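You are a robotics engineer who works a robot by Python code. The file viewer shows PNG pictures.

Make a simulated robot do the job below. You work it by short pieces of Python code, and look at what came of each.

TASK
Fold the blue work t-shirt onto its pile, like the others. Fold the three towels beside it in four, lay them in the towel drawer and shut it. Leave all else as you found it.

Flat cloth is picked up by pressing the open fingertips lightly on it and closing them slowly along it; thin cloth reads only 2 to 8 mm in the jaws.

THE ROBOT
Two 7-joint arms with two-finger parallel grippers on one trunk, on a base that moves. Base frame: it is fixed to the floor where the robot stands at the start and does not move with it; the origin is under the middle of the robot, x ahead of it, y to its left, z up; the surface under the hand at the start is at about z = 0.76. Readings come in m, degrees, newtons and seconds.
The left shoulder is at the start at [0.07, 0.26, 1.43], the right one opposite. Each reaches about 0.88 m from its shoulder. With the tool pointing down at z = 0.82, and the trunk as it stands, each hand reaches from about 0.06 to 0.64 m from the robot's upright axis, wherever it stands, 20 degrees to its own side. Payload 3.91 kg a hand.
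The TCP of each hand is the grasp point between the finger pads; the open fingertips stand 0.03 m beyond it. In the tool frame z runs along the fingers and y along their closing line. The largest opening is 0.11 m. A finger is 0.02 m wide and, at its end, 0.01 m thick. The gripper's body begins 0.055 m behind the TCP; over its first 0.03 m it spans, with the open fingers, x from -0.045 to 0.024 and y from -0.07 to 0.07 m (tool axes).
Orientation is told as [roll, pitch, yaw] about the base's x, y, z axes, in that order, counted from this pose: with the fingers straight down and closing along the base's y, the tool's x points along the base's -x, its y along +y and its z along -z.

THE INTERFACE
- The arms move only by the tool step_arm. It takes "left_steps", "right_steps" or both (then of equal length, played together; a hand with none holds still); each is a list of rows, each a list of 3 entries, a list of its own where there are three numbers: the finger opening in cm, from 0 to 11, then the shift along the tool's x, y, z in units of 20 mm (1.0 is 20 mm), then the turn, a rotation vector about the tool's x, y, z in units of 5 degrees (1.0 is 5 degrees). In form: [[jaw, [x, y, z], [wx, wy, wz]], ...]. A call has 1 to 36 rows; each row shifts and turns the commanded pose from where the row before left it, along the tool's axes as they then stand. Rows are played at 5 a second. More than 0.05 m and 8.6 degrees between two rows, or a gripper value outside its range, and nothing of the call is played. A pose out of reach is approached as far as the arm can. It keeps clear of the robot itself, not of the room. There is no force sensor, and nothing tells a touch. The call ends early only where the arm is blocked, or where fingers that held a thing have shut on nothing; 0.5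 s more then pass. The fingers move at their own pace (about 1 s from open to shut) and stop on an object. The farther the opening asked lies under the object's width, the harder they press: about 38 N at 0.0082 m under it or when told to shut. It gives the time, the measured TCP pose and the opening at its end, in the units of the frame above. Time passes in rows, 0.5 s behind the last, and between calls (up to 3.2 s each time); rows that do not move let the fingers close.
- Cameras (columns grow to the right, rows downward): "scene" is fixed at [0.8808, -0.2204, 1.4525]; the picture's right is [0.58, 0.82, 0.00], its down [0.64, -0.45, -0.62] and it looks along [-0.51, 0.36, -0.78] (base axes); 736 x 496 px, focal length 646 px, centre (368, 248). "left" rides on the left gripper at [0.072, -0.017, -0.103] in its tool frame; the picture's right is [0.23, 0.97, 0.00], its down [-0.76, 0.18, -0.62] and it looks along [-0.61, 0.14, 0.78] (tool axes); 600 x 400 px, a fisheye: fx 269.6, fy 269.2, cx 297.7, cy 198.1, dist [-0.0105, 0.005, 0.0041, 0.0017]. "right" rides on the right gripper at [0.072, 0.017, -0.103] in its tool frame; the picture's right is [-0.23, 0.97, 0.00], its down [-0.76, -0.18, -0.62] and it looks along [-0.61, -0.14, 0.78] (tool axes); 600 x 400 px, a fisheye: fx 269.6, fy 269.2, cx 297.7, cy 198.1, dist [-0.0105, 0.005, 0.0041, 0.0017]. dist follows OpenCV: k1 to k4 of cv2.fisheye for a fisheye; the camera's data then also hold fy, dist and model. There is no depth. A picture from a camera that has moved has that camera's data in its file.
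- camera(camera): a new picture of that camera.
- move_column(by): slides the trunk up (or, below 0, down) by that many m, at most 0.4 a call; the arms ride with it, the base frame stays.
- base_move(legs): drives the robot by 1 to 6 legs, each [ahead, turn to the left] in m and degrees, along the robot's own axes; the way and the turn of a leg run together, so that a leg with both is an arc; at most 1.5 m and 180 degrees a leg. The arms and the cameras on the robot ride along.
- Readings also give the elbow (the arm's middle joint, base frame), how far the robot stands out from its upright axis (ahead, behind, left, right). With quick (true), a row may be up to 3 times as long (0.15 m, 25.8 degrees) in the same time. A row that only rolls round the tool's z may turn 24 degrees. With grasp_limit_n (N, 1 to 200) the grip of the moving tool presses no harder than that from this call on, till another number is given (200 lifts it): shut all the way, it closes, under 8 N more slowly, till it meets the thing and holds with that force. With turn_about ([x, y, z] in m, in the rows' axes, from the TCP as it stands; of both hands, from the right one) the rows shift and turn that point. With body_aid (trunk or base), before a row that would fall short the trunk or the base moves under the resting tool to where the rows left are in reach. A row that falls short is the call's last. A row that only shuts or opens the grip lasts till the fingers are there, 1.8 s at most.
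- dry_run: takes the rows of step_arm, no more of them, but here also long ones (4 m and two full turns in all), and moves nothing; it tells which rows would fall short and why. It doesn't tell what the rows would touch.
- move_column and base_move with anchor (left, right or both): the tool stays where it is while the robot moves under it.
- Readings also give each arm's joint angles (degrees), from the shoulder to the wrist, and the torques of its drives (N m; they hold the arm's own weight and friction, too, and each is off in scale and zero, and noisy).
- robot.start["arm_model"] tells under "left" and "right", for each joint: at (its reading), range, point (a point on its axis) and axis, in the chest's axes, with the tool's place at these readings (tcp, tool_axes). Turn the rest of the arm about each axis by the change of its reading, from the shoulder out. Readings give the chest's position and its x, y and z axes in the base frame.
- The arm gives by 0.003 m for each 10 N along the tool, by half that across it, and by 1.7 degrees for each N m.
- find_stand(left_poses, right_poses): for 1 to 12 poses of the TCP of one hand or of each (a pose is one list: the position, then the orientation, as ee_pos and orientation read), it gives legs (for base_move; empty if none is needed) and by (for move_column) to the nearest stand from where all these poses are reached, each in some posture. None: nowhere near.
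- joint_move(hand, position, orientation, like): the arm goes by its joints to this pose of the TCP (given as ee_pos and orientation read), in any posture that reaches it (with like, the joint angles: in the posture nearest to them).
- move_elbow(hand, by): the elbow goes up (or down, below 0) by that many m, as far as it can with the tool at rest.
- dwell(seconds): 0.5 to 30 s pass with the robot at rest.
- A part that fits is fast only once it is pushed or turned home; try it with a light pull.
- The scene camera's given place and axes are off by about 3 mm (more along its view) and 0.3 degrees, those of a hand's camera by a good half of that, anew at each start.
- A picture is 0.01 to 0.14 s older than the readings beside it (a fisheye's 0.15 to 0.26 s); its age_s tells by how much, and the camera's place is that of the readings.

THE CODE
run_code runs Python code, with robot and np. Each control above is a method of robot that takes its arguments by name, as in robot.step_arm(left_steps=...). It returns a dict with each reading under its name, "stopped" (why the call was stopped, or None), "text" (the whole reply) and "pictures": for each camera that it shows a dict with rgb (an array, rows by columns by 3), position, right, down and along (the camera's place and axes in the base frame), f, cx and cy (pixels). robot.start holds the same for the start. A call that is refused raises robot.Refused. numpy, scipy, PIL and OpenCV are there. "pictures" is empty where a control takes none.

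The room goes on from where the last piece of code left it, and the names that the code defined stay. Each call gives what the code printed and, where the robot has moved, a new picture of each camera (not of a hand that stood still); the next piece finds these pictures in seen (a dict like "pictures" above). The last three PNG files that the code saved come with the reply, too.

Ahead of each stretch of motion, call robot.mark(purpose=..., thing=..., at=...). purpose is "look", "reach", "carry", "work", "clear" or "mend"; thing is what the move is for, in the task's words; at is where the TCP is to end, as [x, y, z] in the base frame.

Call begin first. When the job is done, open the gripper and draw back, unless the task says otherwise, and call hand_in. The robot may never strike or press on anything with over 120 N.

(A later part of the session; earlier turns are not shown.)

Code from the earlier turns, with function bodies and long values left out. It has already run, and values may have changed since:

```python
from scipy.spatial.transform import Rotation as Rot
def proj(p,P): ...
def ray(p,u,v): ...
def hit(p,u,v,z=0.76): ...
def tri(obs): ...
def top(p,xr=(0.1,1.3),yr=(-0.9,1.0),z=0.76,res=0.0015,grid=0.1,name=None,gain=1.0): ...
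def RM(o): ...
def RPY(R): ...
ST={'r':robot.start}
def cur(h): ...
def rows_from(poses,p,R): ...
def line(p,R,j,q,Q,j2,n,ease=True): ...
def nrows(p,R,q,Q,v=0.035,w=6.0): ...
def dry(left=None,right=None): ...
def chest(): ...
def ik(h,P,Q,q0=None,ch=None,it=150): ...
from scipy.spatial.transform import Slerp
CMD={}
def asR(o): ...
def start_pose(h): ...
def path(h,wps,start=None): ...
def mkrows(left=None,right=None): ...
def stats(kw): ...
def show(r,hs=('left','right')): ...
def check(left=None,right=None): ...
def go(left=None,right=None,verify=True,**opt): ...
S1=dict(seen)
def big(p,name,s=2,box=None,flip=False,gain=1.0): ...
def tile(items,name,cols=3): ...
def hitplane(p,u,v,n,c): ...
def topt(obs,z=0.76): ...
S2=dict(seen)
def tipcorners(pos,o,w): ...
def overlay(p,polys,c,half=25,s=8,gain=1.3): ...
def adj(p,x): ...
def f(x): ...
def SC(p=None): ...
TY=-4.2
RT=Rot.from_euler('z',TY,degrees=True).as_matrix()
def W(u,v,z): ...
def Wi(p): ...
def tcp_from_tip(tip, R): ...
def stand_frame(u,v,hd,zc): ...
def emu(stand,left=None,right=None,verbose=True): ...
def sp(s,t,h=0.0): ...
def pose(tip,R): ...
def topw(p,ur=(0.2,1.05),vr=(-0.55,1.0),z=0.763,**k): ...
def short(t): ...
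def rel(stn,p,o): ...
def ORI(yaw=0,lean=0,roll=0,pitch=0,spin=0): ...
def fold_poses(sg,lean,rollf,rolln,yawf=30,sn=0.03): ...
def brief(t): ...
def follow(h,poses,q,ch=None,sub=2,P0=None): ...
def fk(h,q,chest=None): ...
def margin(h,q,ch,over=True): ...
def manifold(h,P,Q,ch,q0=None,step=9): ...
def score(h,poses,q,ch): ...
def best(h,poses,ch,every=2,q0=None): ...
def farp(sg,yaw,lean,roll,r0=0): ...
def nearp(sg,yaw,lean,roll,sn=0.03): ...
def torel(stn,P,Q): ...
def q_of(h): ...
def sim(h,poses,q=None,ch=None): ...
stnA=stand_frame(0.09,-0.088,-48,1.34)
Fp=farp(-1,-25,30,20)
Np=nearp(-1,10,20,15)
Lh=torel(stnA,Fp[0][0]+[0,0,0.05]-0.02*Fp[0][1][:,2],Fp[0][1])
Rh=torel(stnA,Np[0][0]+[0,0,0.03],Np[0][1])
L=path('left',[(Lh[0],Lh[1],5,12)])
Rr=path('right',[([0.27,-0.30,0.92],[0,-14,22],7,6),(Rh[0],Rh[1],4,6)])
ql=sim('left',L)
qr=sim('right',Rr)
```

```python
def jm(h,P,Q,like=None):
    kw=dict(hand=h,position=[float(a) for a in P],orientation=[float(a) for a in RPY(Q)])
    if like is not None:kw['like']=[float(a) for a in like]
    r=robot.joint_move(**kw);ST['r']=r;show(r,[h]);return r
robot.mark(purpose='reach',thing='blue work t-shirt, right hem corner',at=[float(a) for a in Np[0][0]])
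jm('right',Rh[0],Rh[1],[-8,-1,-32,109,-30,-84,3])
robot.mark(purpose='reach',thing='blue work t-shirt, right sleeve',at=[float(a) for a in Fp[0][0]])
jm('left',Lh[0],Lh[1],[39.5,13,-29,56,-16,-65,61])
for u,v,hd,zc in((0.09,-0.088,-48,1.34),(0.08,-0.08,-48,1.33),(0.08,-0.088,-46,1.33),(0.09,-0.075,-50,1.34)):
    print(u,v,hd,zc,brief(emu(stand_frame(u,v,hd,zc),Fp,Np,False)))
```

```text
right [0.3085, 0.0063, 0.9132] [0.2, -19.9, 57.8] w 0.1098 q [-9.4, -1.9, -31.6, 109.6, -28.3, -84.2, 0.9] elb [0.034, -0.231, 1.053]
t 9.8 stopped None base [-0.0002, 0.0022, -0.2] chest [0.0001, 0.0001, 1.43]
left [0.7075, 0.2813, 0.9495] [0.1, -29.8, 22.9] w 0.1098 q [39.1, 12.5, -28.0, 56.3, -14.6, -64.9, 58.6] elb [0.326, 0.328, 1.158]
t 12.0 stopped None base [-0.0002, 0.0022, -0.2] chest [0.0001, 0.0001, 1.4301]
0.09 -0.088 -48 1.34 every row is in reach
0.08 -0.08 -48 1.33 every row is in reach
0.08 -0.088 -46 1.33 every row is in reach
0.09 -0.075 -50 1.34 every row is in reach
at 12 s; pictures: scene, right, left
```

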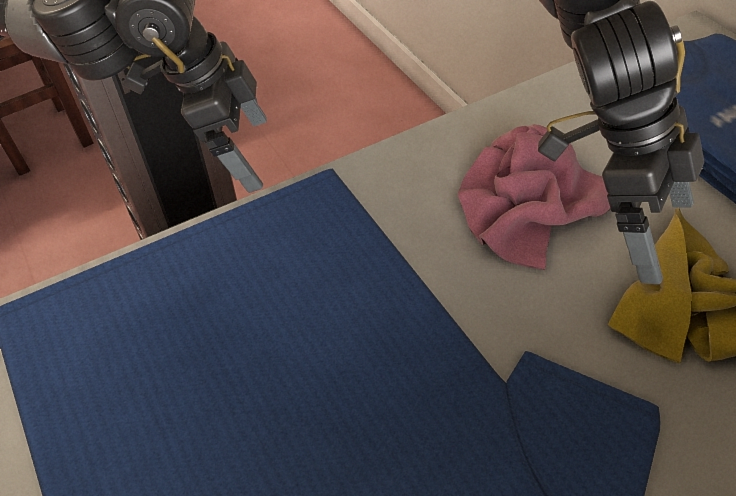

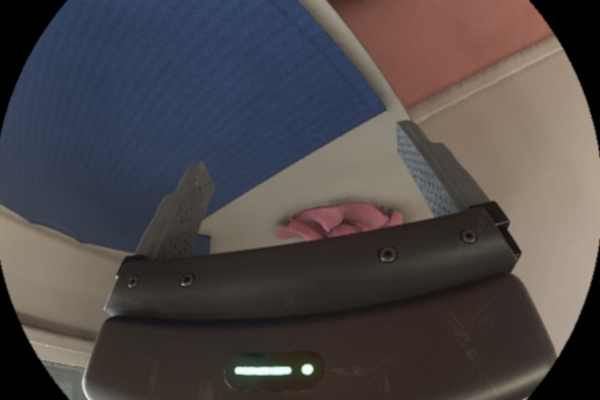

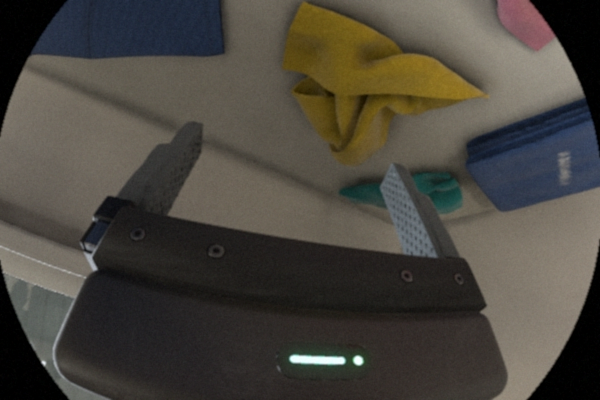

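```python
S3=dict(seen)
def base_now():
    c,C=chest();p=Wi(c);return p[0],p[1],np.degrees(np.arctan2(C[1,0],C[0,0]))-TY,c[2]
def wrap(a):return (a+180)%360-180
def legs_to(u,v,hd,back=False,arc=True):
    u0,v0,h0,_=base_now();d=np.hypot(u-u0,v-v0);a=np.degrees(np.arctan2(v-v0,u-u0))+(180 if back else 0);s=-1 if back else 1
    e=wrap(hd-a)
    if arc and abs(e)<40:
        L=d if abs(e)<0.1 else d*np.radians(e)/np.sin(np.radians(e))
        legs=[[0,wrap(a-e-h0)],[s*L,2*e]]
    else: legs=[[0,wrap(a-h0)],[s*d,0],[0,e]]
    return [[round(float(a),4),round(float(b),2)] for a,b in legs if abs(a)>0.003 or abs(b)>0.7]
def drive(legs,**k):
    r=robot.base_move(legs=legs,**k);ST['r']=r;print('legs',legs,'-> base(table frame)',np.round(base_now(),3),'stopped',r['stopped']);return r
def column(by,**k):
    r=robot.move_column(by=float(by),**k);ST['r']=r;print('chest z',r['chest position'][2],'stopped',r['stopped']);return r
robot.mark(purpose='reach',thing='blue work t-shirt, right side',at=[float(a) for a in Fp[0][0]])
drive(legs_to(0.085,-0.085,-48))
column(-0.09);show(ST['r'])
print(Wi(cur('left')[0]),Wi(Fp[0][0]),Wi(cur('right')[0]),Wi(Np[0][0]))
```

```text
legs [[0.0, -46.34], [0.1203, -5.87]] -> base(table frame) [  0.083  -0.084 -48.48    1.43 ] stopped None
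chest z 1.3399 stopped None
left [0.7297, -0.4834, 0.8619] [0.0, -30.0, -29.8] w 0.1098 q [38.8, 12.6, -27.9, 57.1, -14.3, -65.3, 58.4] elb [0.536, -0.151, 1.067]
right [0.2692, -0.3327, 0.8242] [0.2, -19.9, 5.1] w 0.1098 q [-9.6, -2.1, -31.2, 109.8, -28.9, -84.4, 0.9] elb [-0.085, -0.258, 0.963]
t 17.8 stopped None base [0.0825, -0.0927, -52.8] chest [0.0776, -0.091, 1.3399]
[ 0.7631 -0.4287  0.8619] [ 0.7813 -0.4303  0.793 ] [ 0.2928 -0.3121  0.8242] [ 0.3011 -0.3131  0.7936]
at 18 s; pictures: scene, right, left
```

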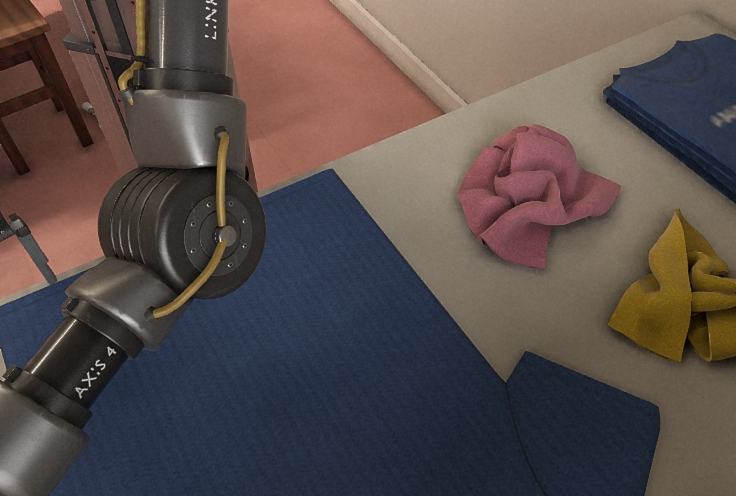

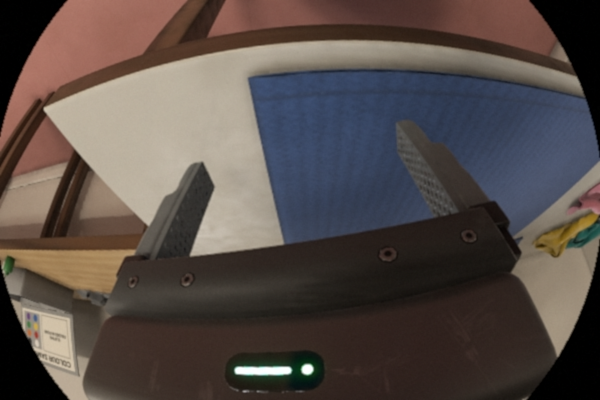

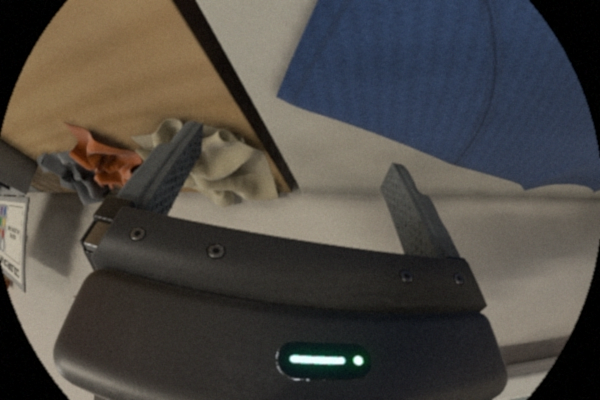

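```python
S4=dict(seen)
tile([topw(S4['right'],(0.24,0.44),(-0.52,-0.22),res=0.0005,grid=0.02,gain=1.3),topw(S4['left'],(0.72,0.92),(-0.54,-0.24),res=0.0005,grid=0.02,gain=1.8),
      topw(S2['right'],(0.24,0.44),(-0.52,-0.22),res=0.0005,grid=0.02,gain=1.3),topw(S1['right'],(0.72,0.92),(-0.54,-0.24),res=0.0005,grid=0.02,gain=1.3)],'a.png',2)
print(tri([(S4['right'],45,108),(S2['right'],232,179)]))
print(tri([(S4['right'],248.5,77),(S2['right'],379.5,176)]))
```

```text
(array([ 0.2148, -0.5073,  0.7575]), [0.0003950045223921717, 0.00039629351477788935])
(array([ 0.2458, -0.353 ,  0.7588]), [0.0002761339835401807, 0.00027611928278038094])
at 18 s; pictures: a.png
```

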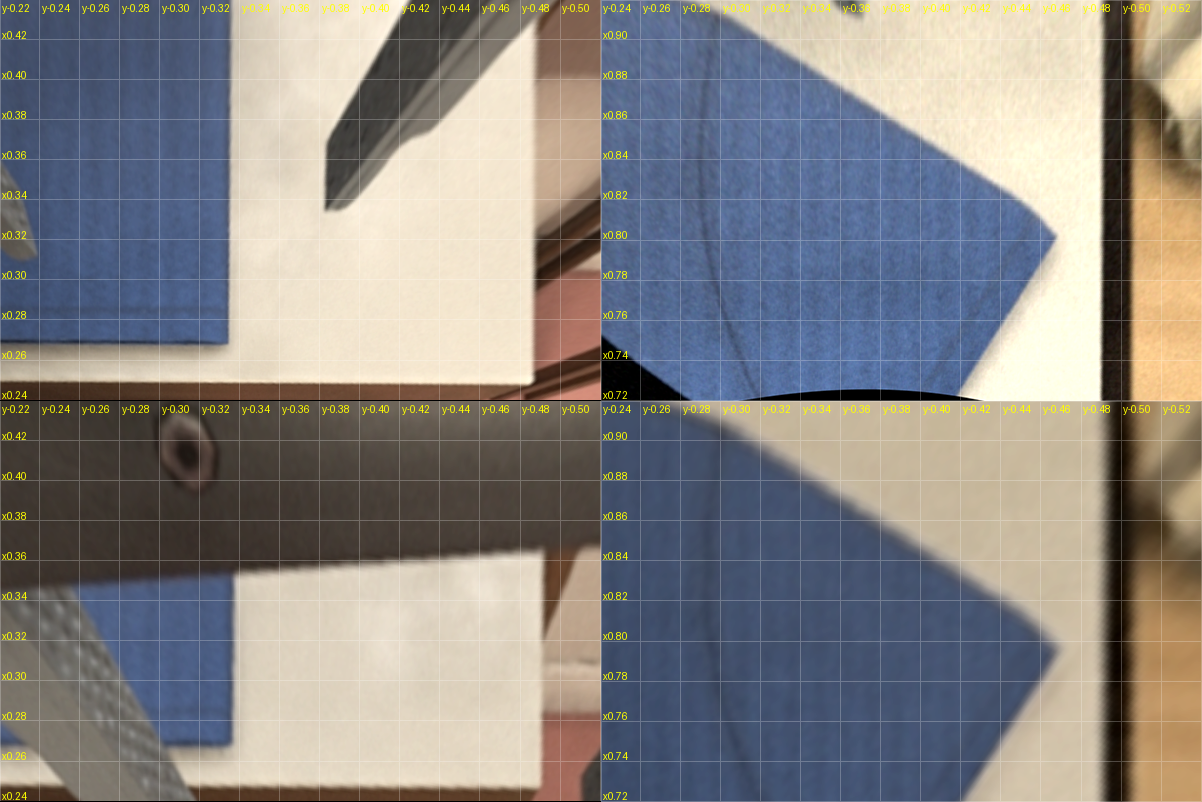

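```python
def tipz(h):
    p,R,_=cur(h);z=R[:,2];x=R[:,0]
    return Wi(p+0.03*z-(0.01*x*np.sign(x[2]) if abs(x[2])>0.02 else 0))
def T(u,v,z,R,j,n): return (tcp_from_tip(W(u,v,z),R),R,j,n)
RF=ORI(-28,30);RN=ORI(6,20)
L=path('left',[T(0.784,-0.426,0.775,RF,3.6,4),T(0.784,-0.426,0.757,RF,3.6,4)])
Rr=path('right',[T(0.292,-0.305,0.775,RN,3.6,4),T(0.292,-0.305,0.757,RN,3.6,4)])
tq0={h:ST['r'][h+'_joint torques'] for h in('left','right')}
robot.mark(purpose='reach',thing='blue work t-shirt, right side',at=[float(a) for a in L[-1][0]])
r=go(L,Rr)
for h in('left','right'):print(tipz(h),tq0[h],r[h+'_joint torques'])
```

```text
left err mm [ 0.6 -0.7  4.8]
right err mm [ 0.3 -0.   4.9]
left [0.7459, -0.4796, 0.7928] [-0.1, -30.4, -31.9] w 0.0357 q [43.0, 9.2, -31.8, 33.8, -9.1, -46.1, 53.3] elb [0.53, -0.182, 1.083]
right [0.2683, -0.3256, 0.7935] [0.0, -20.1, 1.9] w 0.0361 q [-4.6, 5.2, -43.1, 104.7, -20.8, -77.3, 10.1] elb [-0.102, -0.307, 0.961]
t 19.6 stopped None base [0.0825, -0.0927, -52.8] chest [0.0758, -0.0899, 1.3404]
[ 0.7848 -0.4268  0.7619] [22.28, 1.74, 2.03, 8.12, 0.65, 0.22, 0.0] [16.84, 0.28, 0.43, 4.21, -0.24, -0.2, -0.11]
[ 0.2923 -0.305   0.7619] [4.94, -4.82, 1.07, 6.79, -0.08, 0.4, -0.21] [1.7, -1.82, 3.03, 2.16, -0.25, -0.31, -0.31]
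at 20 s; pictures: scene, right, left
```

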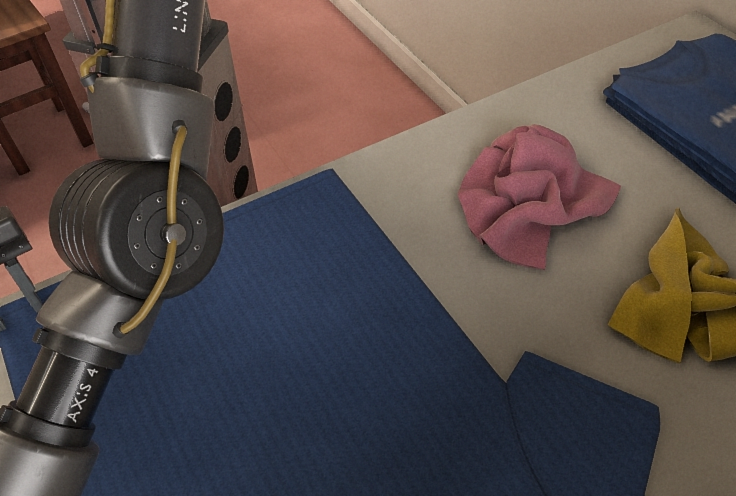

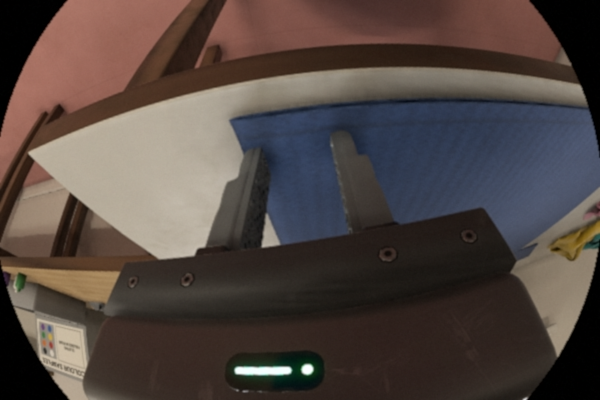

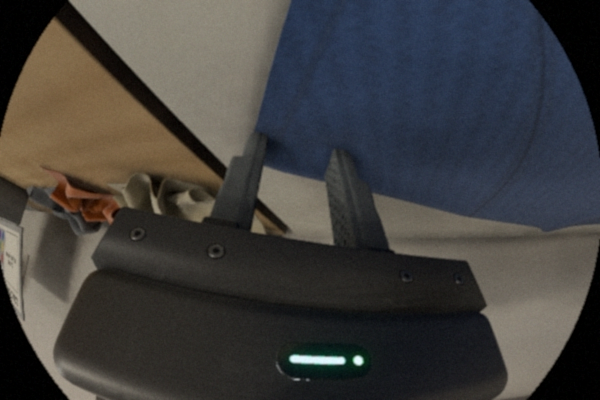

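```python
robot.mark(purpose='work',thing='blue work t-shirt, right side',at=[float(a) for a in cur('left')[0]])
def inward(h,dirw):
    R=cur(h)[1];return float(np.sign(R[:,1]@(RT@np.array(dirw,float))))
sl=inward('left',[0,1,0]);sr=inward('right',[0,1,0])
r=robot.step_arm(left_steps=[[3.0,[0,sl*0.15,0],[0,0,0]]],right_steps=[[3.0,[0,sr*0.15,0],[0,0,0]]]);ST['r']=r
for h in('left','right'):print(tipz(h),r[h+'_gripper_width'],r[h+'_joint torques'])
```

```text
[ 0.7853 -0.4259  0.7619] 0.0293 [15.61, 2.05, 0.78, 3.76, -0.18, -0.56, -0.06]
[ 0.2923 -0.3025  0.7618] 0.0293 [1.29, -1.52, 2.37, 2.91, -0.42, -0.39, -0.35]
at 20 s; pictures: scene, right, left
```

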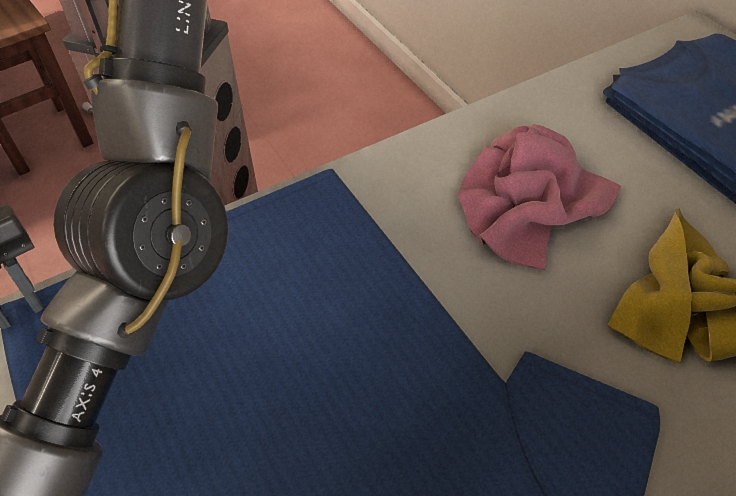

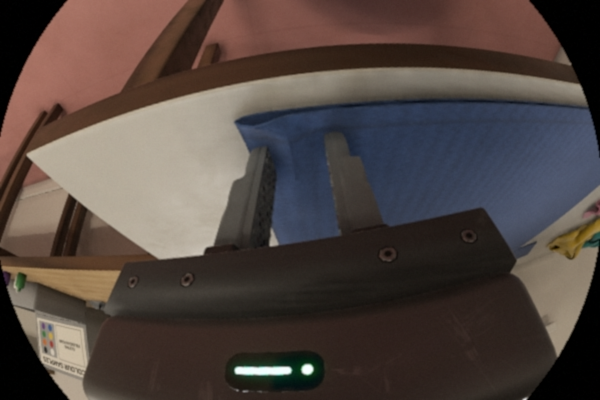

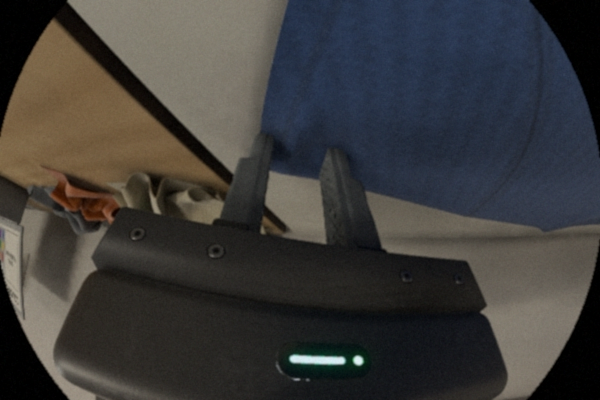

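```python
def start_pose(h):
    if h in CMD: return CMD[h][0].copy(),CMD[h][1].copy()
    p,R,_=cur(h);return p,R
_go=go
def go(left=None,right=None,verify=True,**opt):
    r=_go(left,right,verify,**opt)
    for h,t in(('left',left),('right',right)):
        if t is not None:
            CMD[h]=(np.array(t[-1][0]),np.array(t[-1][1]))
            if r['stopped'] or np.linalg.norm(np.array(r[h+'_ee_pos'])-t[-1][0])>0.02: CMD.pop(h);print(h,'command reset to reading')
    return r
_drive,_column,_jm=drive,column,jm
def drive(legs,**k): CMD.clear();return _drive(legs,**k)
def column(by,**k): CMD.clear();return _column(by,**k)
def jm(h,P,Q,like=None): CMD.pop(h,None);return _jm(h,P,Q,like)
CMD['left']=(L[-1][0]+L[-1][1][:,1]*sl*0.003,L[-1][1]);CMD['right']=(Rr[-1][0]+Rr[-1][1][:,1]*sr*0.003,Rr[-1][1])
def closing(h,jaws,shift,dz=0.0,start=None,hold=2):
    p,R=start if start is not None else start_pose(h);n=len(jaws);out=[]
    for i,j in enumerate(jaws): out.append((p+np.asarray(shift)*(i+1)/n+np.array([0,0,dz*(i+1)/n]),R,j))
    return out+[out[-1]]*hold
J=[2.4,1.8,1.2,0.6,0]
r=go(closing('left',J,CMD['left'][1][:,1]*sl*0.012,0.0015),closing('right',J,CMD['right'][1][:,1]*sr*0.012,0.0015))
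for h in('left','right'):print(tipz(h),r[h+'_gripper_width'],r[h+'_joint torques'])
```

```text
left err mm [-0.5 -3.2  3.4]
right err mm [ 1.  -1.4  3.5]
left [0.7528, -0.4694, 0.7929] [-0.2, -30.4, -32.1] w 0.003 q [41.4, 11.1, -30.8, 37.2, -10.4, -47.0, 53.4] elb [0.535, -0.168, 1.077]
right [0.2685, -0.312, 0.7936] [0.1, -20.4, 1.5] w 0.003 q [-3.4, 6.7, -48.4, 105.2, -17.1, -77.1, 12.2] elb [-0.105, -0.316, 0.961]
t 21.8 stopped None base [0.0825, -0.0927, -52.8] chest [0.0762, -0.0911, 1.3399]
[ 0.7909 -0.4162  0.762 ] 0.003 [16.52, 3.39, 0.51, 4.21, 0.19, -0.63, -0.04]
[ 0.2917 -0.2913  0.762 ] 0.003 [1.12, -3.03, 1.91, 3.33, -0.47, -0.19, -0.31]
at 22 s; pictures: scene, right, left
```

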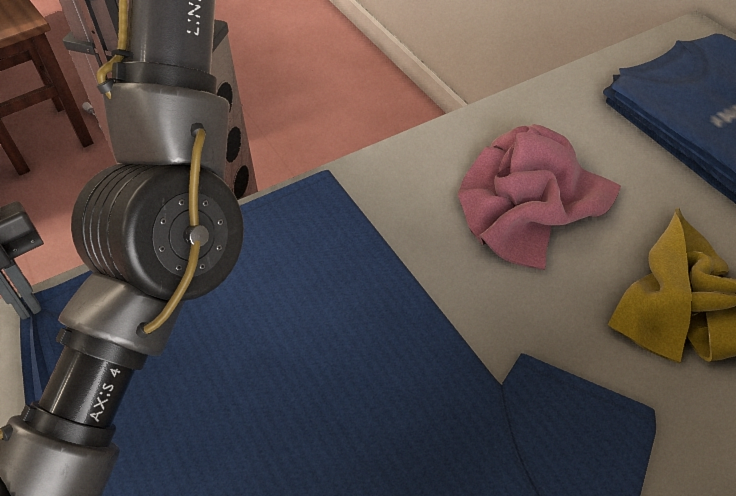

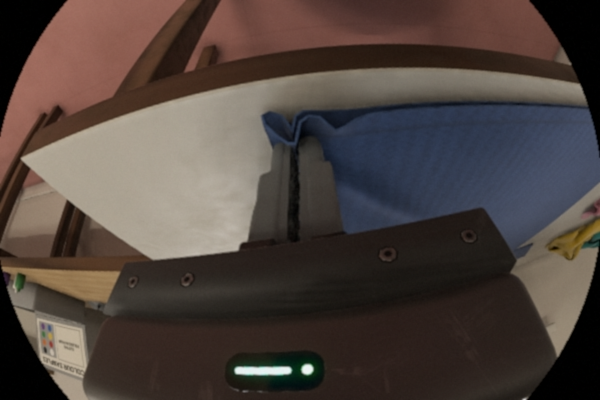

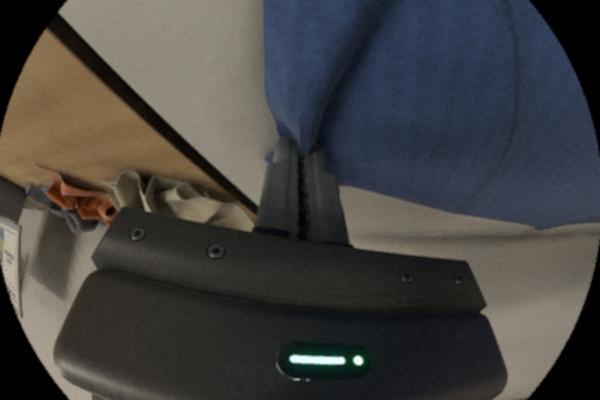

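```python
def arc(h,end,Rend,H,n,j=0,Rmid=None,z0=None):
    """fingertips go in an arc (table frame) from where they are to end, H above the chord"""
    p0=tipz(h);R=start_pose(h)[1];end=np.array(end,float)
    if z0 is not None:p0[2]=z0
    sl_=Slerp([0,1],Rot.from_matrix([R,Rend])) if Rmid is None else Slerp([0,.5,1],Rot.from_matrix([R,Rmid,Rend]))
    out=[]
    for i in range(1,n+1):
        a=i/n;th=np.pi*a;f=0.5-0.5*np.cos(th)
        p=p0+(end-p0)*f;p[2]+=H*np.sin(th)**1.2 if np.sin(th)>1e-6 else 0
        Q=sl_(f).as_matrix();out.append((tcp_from_tip(W(*p),Q),Q,j))
    return out
L=arc('left',(0.788,-0.048,0.778),ORI(-28,30,-22),0.115,18)
Rr=arc('right',(0.291,-0.168,0.774),ORI(6,20,-15),0.045,18)
sim('left',L);sim('right',Rr)
if check(L,Rr):
    robot.mark(purpose='work',thing='blue work t-shirt, fold the right side in',at=[float(a) for a in L[-1][0]])
    r=go(L,Rr)
```

```text
left margin 19.0 j5 at 10 / 18 end [ -7.2  21.7  40.   80.6 -53.4 -29.3  45.4] elbow [0.44  0.122 0.996] min elbow z 0.996
right margin 13.5 j2 at 17 / 18 end [  23.    -2.5 -104.3   97.8   -8.   -93.7   56.5] elbow [ 0.034 -0.388  0.99 ] min elbow z 0.961
{'left_steps': (18, np.float64(0.0331), np.float64(1.9)), 'right_steps': (18, np.float64(0.0116), np.float64(1.3))}
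every row is in reach
left err mm [-0.4 -0.9 -1.2]
right err mm [ 0.7 -0.5 -0.1]
left [0.7774, -0.0917, 0.8044] [-24.8, -37.8, -18.1] w 0.003 q [-8.5, 23.2, 37.1, 81.2, -51.5, -27.8, 47.8] elb [0.444, 0.132, 1.0]
right [0.2784, -0.1812, 0.8045] [-15.6, -17.8, 6.7] w 0.003 q [23.2, -2.5, -104.5, 97.9, -7.9, -93.8, 56.8] elb [0.036, -0.389, 0.991]
t 26.1 stopped None base [0.0825, -0.0927, -52.8] chest [0.0779, -0.0915, 1.34]
at 26 s; pictures: scene, right, left
```

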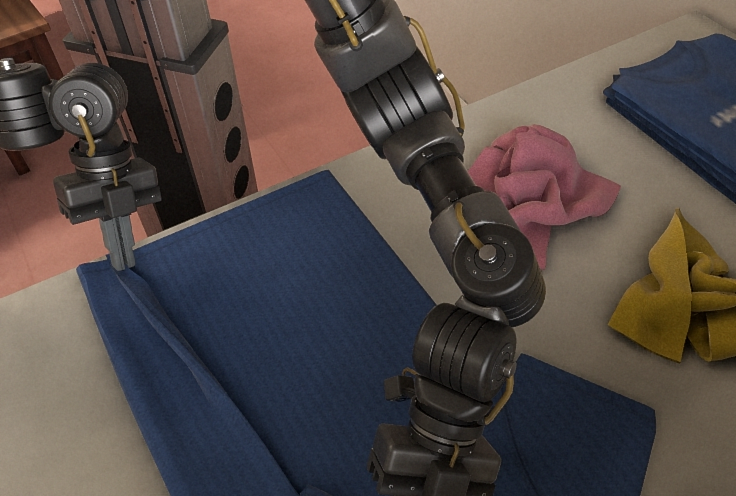

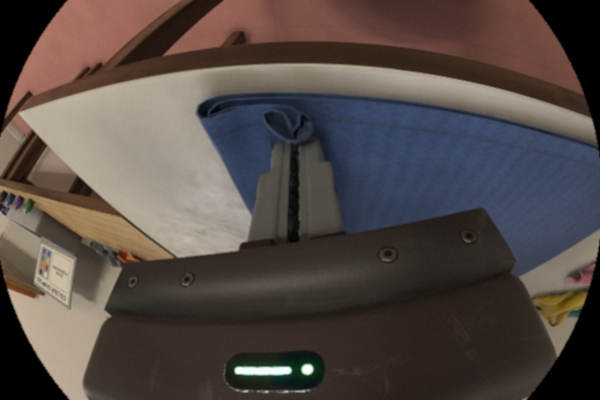

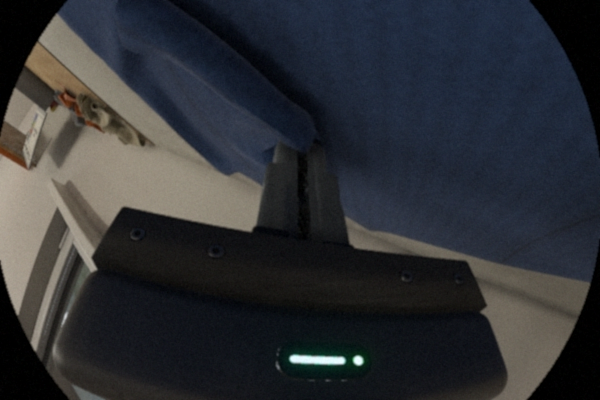

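```python
S5=dict(seen)
tile([topw(SC(),(0.2,1.0),(-0.45,0.35),res=0.001,grid=0.05,gain=1.9),topw(seen['left'],(0.55,1.05),(-0.45,0.15),res=0.0008,grid=0.05,gain=2.6)],'a.png',2)
big(seen['right'],'b.png',4,box=(150,40,450,240),flip=True,gain=1.5)
big(seen['left'],'c.png',3.5,box=(30,0,450,260),flip=True,gain=2.5)
```

```text
at 26 s; pictures: a.png, b.png, c.png
```

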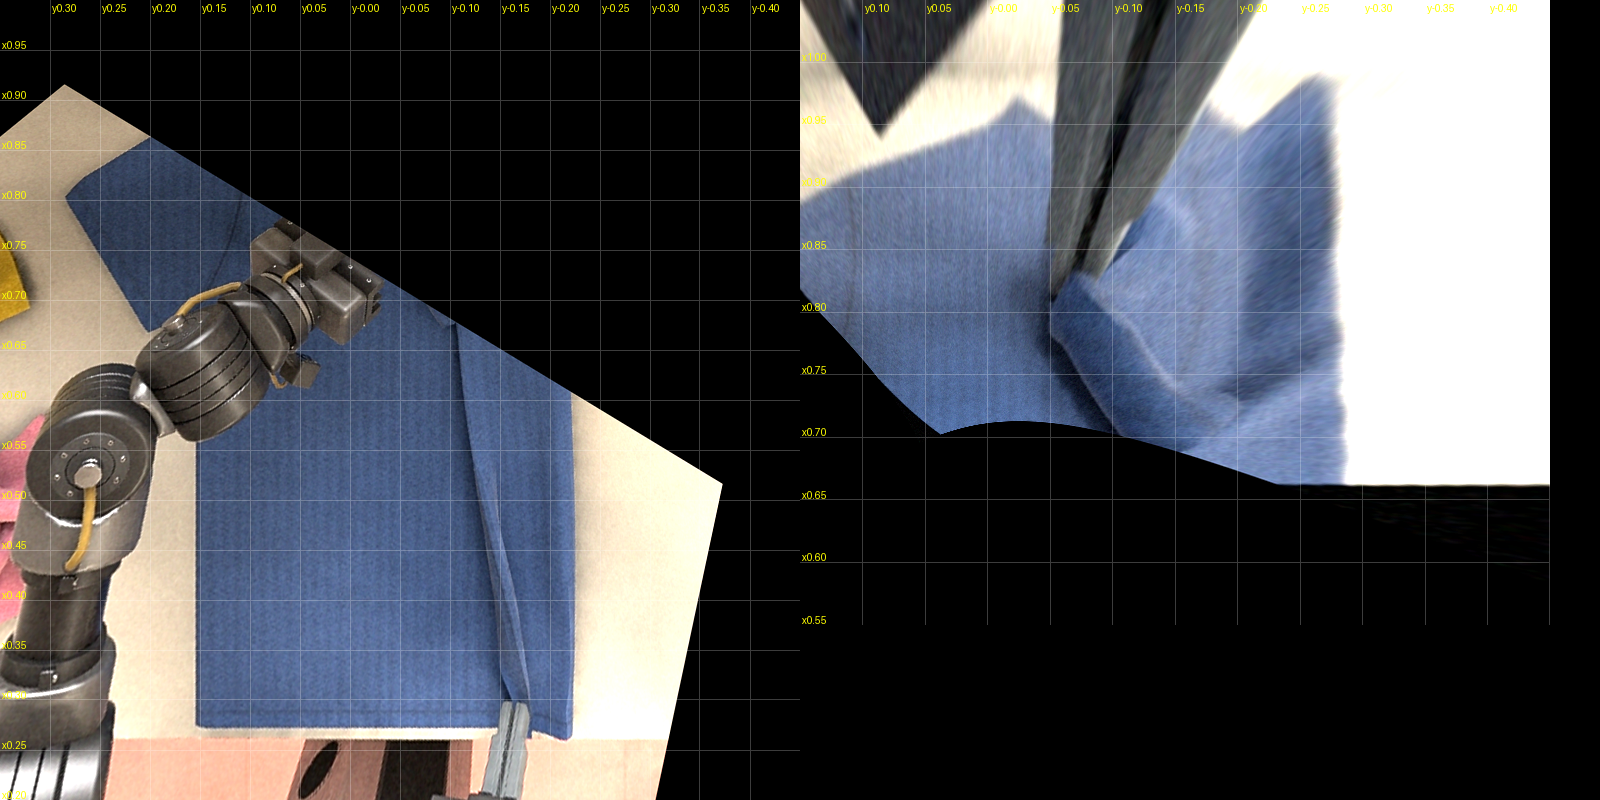

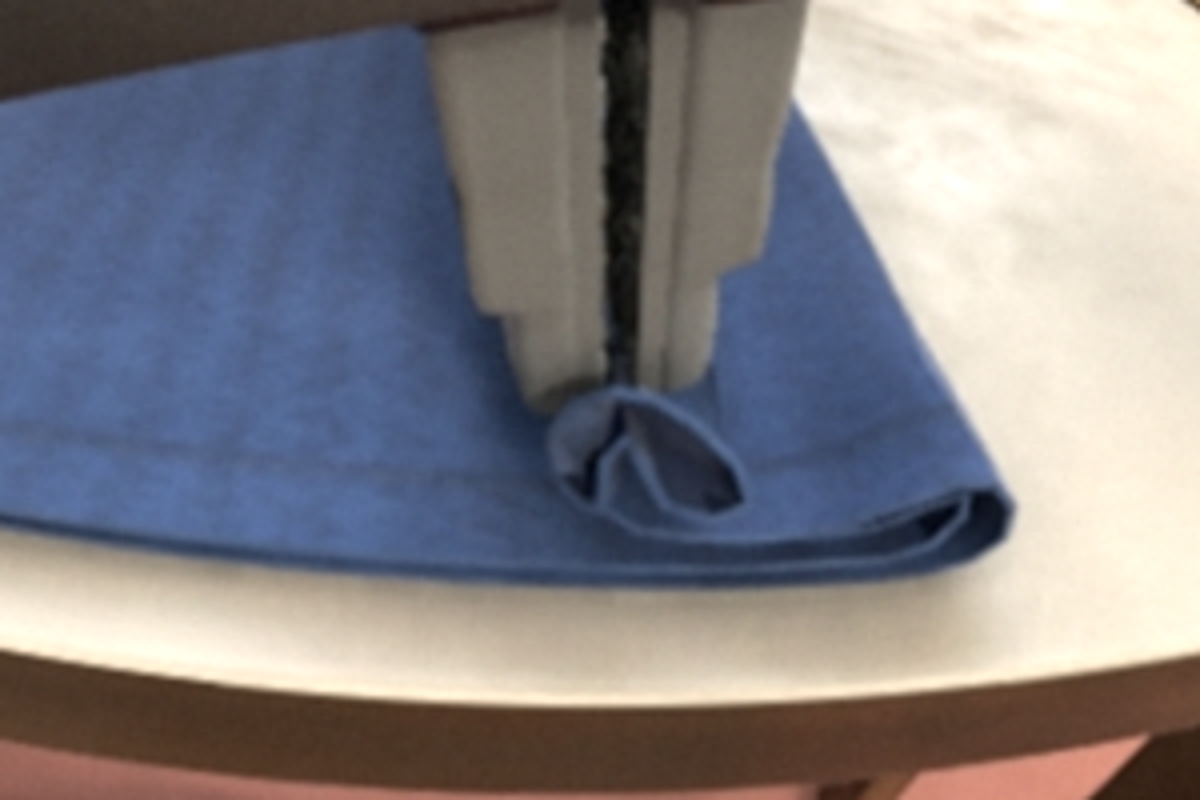

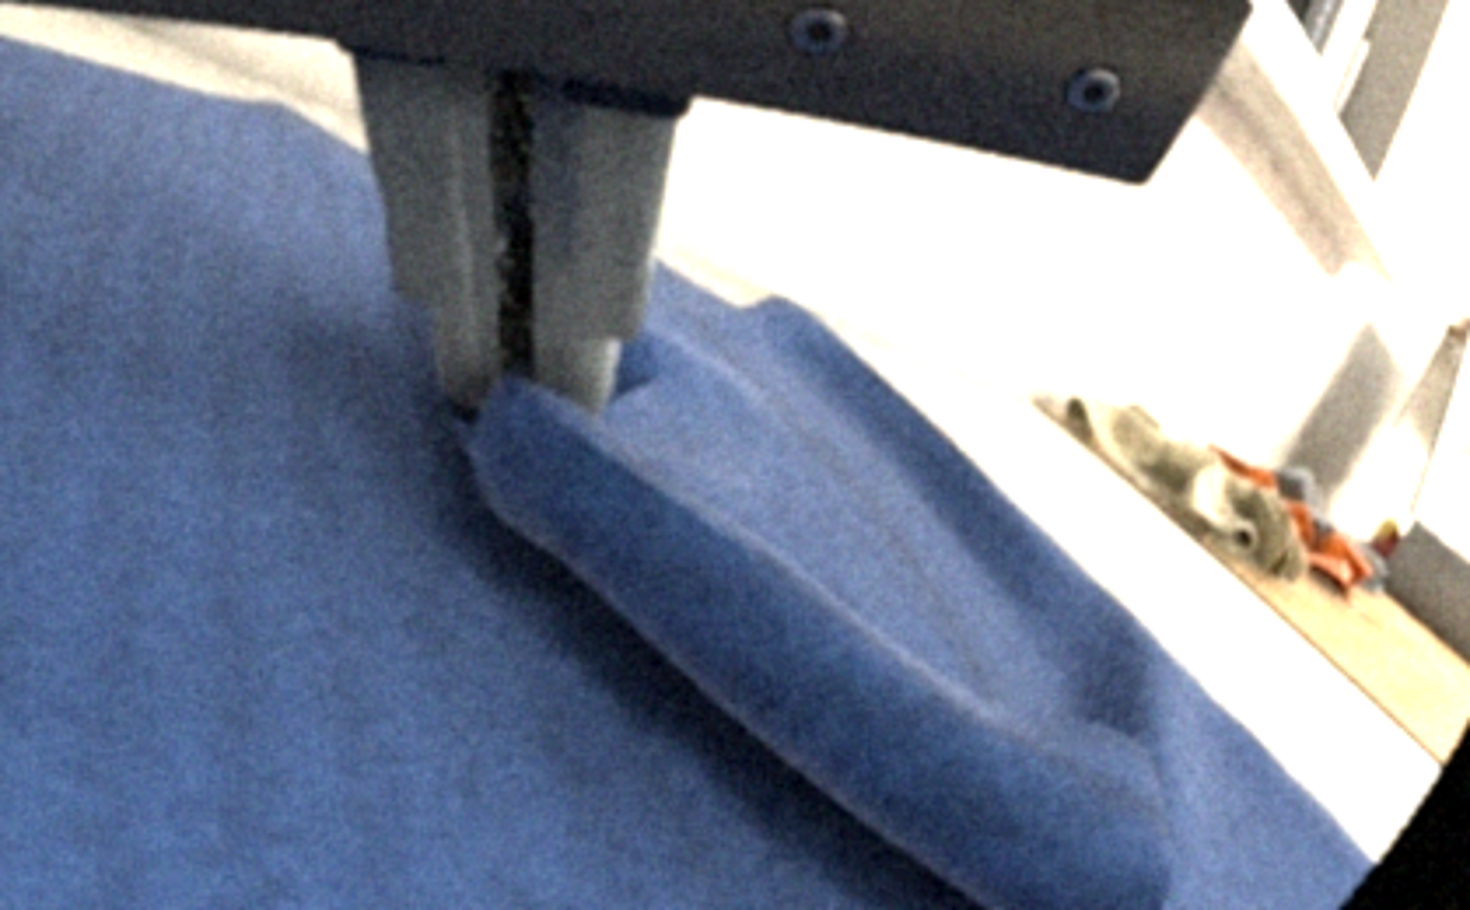

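```python
def relw(h,du,dv,dz,R=None,j=0,n=1,base=None):
    p,R1=base if base is not None else start_pose(h)
    return (p+RT@np.array([du,dv,dz]),R if R is not None else R1,j,n)
L=path('left',[relw('left',0,0,0,j=2.0,n=2),relw('left',-0.01,0.035,0.008,j=3,n=3),relw('left',-0.05,0.06,0.08,ORI(-28,28,-10),j=3.6,n=4),relw('left',-0.12,0.08,0.15,ORI(-30,30,0),j=3.6,n=4)])
Rr=path('right',[relw('right',0,0,0,j=2.0,n=2),relw('right',0,0.025,0.006,j=3,n=3),relw('right',0.01,0.02,0.05,ORI(6,20,-5),j=3.6,n=4),relw('right',0.0,-0.08,0.08,ORI(0,24,0),j=3.6,n=4)])
sim('left',L);sim('right',Rr)
if check(L,Rr):
    robot.mark(purpose='clear',thing='blue work t-shirt',at=[float(a) for a in L[-1][0]])
    r=go(L,Rr)
```

```text
left margin 1.0 j5 at 11 / 13 end [-33.1  41.6  41.3 132.  -83.  -43.7 106.7] elbow [0.462 0.274 1.102] min elbow z 1.0
right margin 10.5 j2 at 4 / 13 end [  6.5   9.3 -70.3 120.1  -6.1 -91.4  29.7] elbow [-0.08  -0.366  0.965] min elbow z 0.965
{'left_steps': (13, np.float64(0.0272), np.float64(3.3)), 'right_steps': (13, np.float64(0.0367), np.float64(2.5))}
every row is in reach
left err mm [-0.9 -0.6 -1.1]
right err mm [ 0.5 -0.6 -0.9]
left [0.6631, -0.0029, 0.9545] [-0.3, -30.1, -34.1] w 0.0361 q [-42.2, 49.1, 36.7, 132.0, -67.7, -43.5, 106.2] elb [0.48, 0.301, 1.15]
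right [0.2723, -0.2611, 0.8837] [0.1, -23.9, -4.2] w 0.0357 q [6.1, 9.2, -69.8, 120.0, -6.0, -91.2, 29.0] elb [-0.081, -0.364, 0.965]
t 30.6 stopped None base [0.0825, -0.0927, -52.8] chest [0.0779, -0.0914, 1.3399]
at 31 s; pictures: scene, right, left
```

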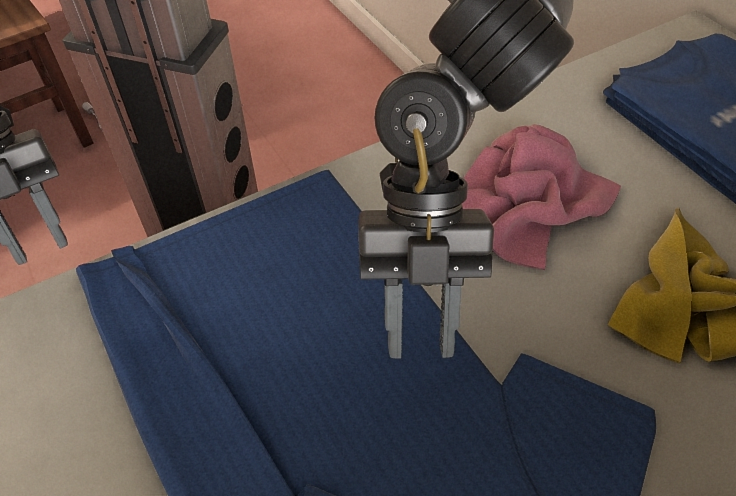

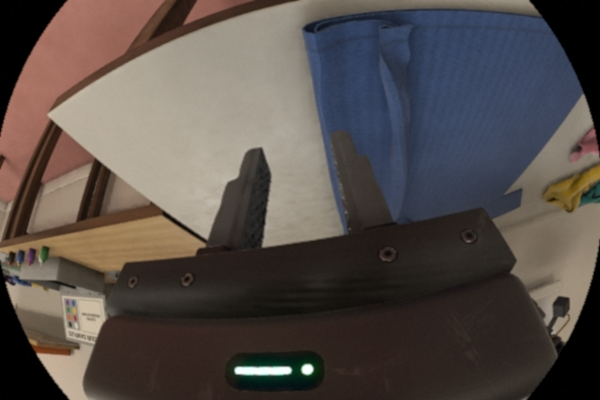

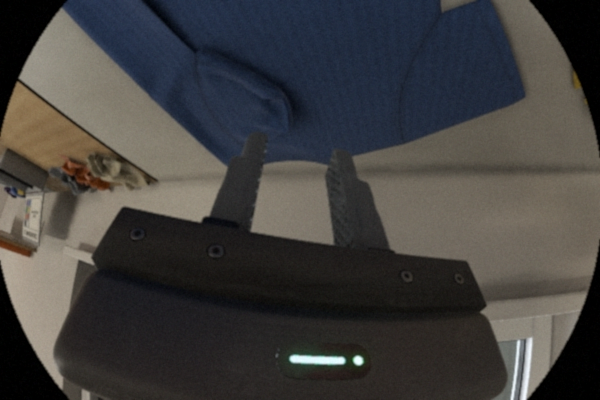

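```python
S6=dict(seen)
tile([topw(SC(),(0.2,1.0),(-0.35,0.35),res=0.001,grid=0.05,gain=2.0),topw(seen['left'],(0.55,1.05),(-0.3,0.35),res=0.0007,grid=0.05,gain=2.4)],'a.png',2)
big(seen['right'],'b.png',5,box=(270,0,520,220),flip=True,gain=1.6)
big(seen['left'],'c.png',5,box=(120,0,400,190),flip=True,gain=2.6)
```

```text
at 31 s; pictures: a.png, b.png, c.png
```

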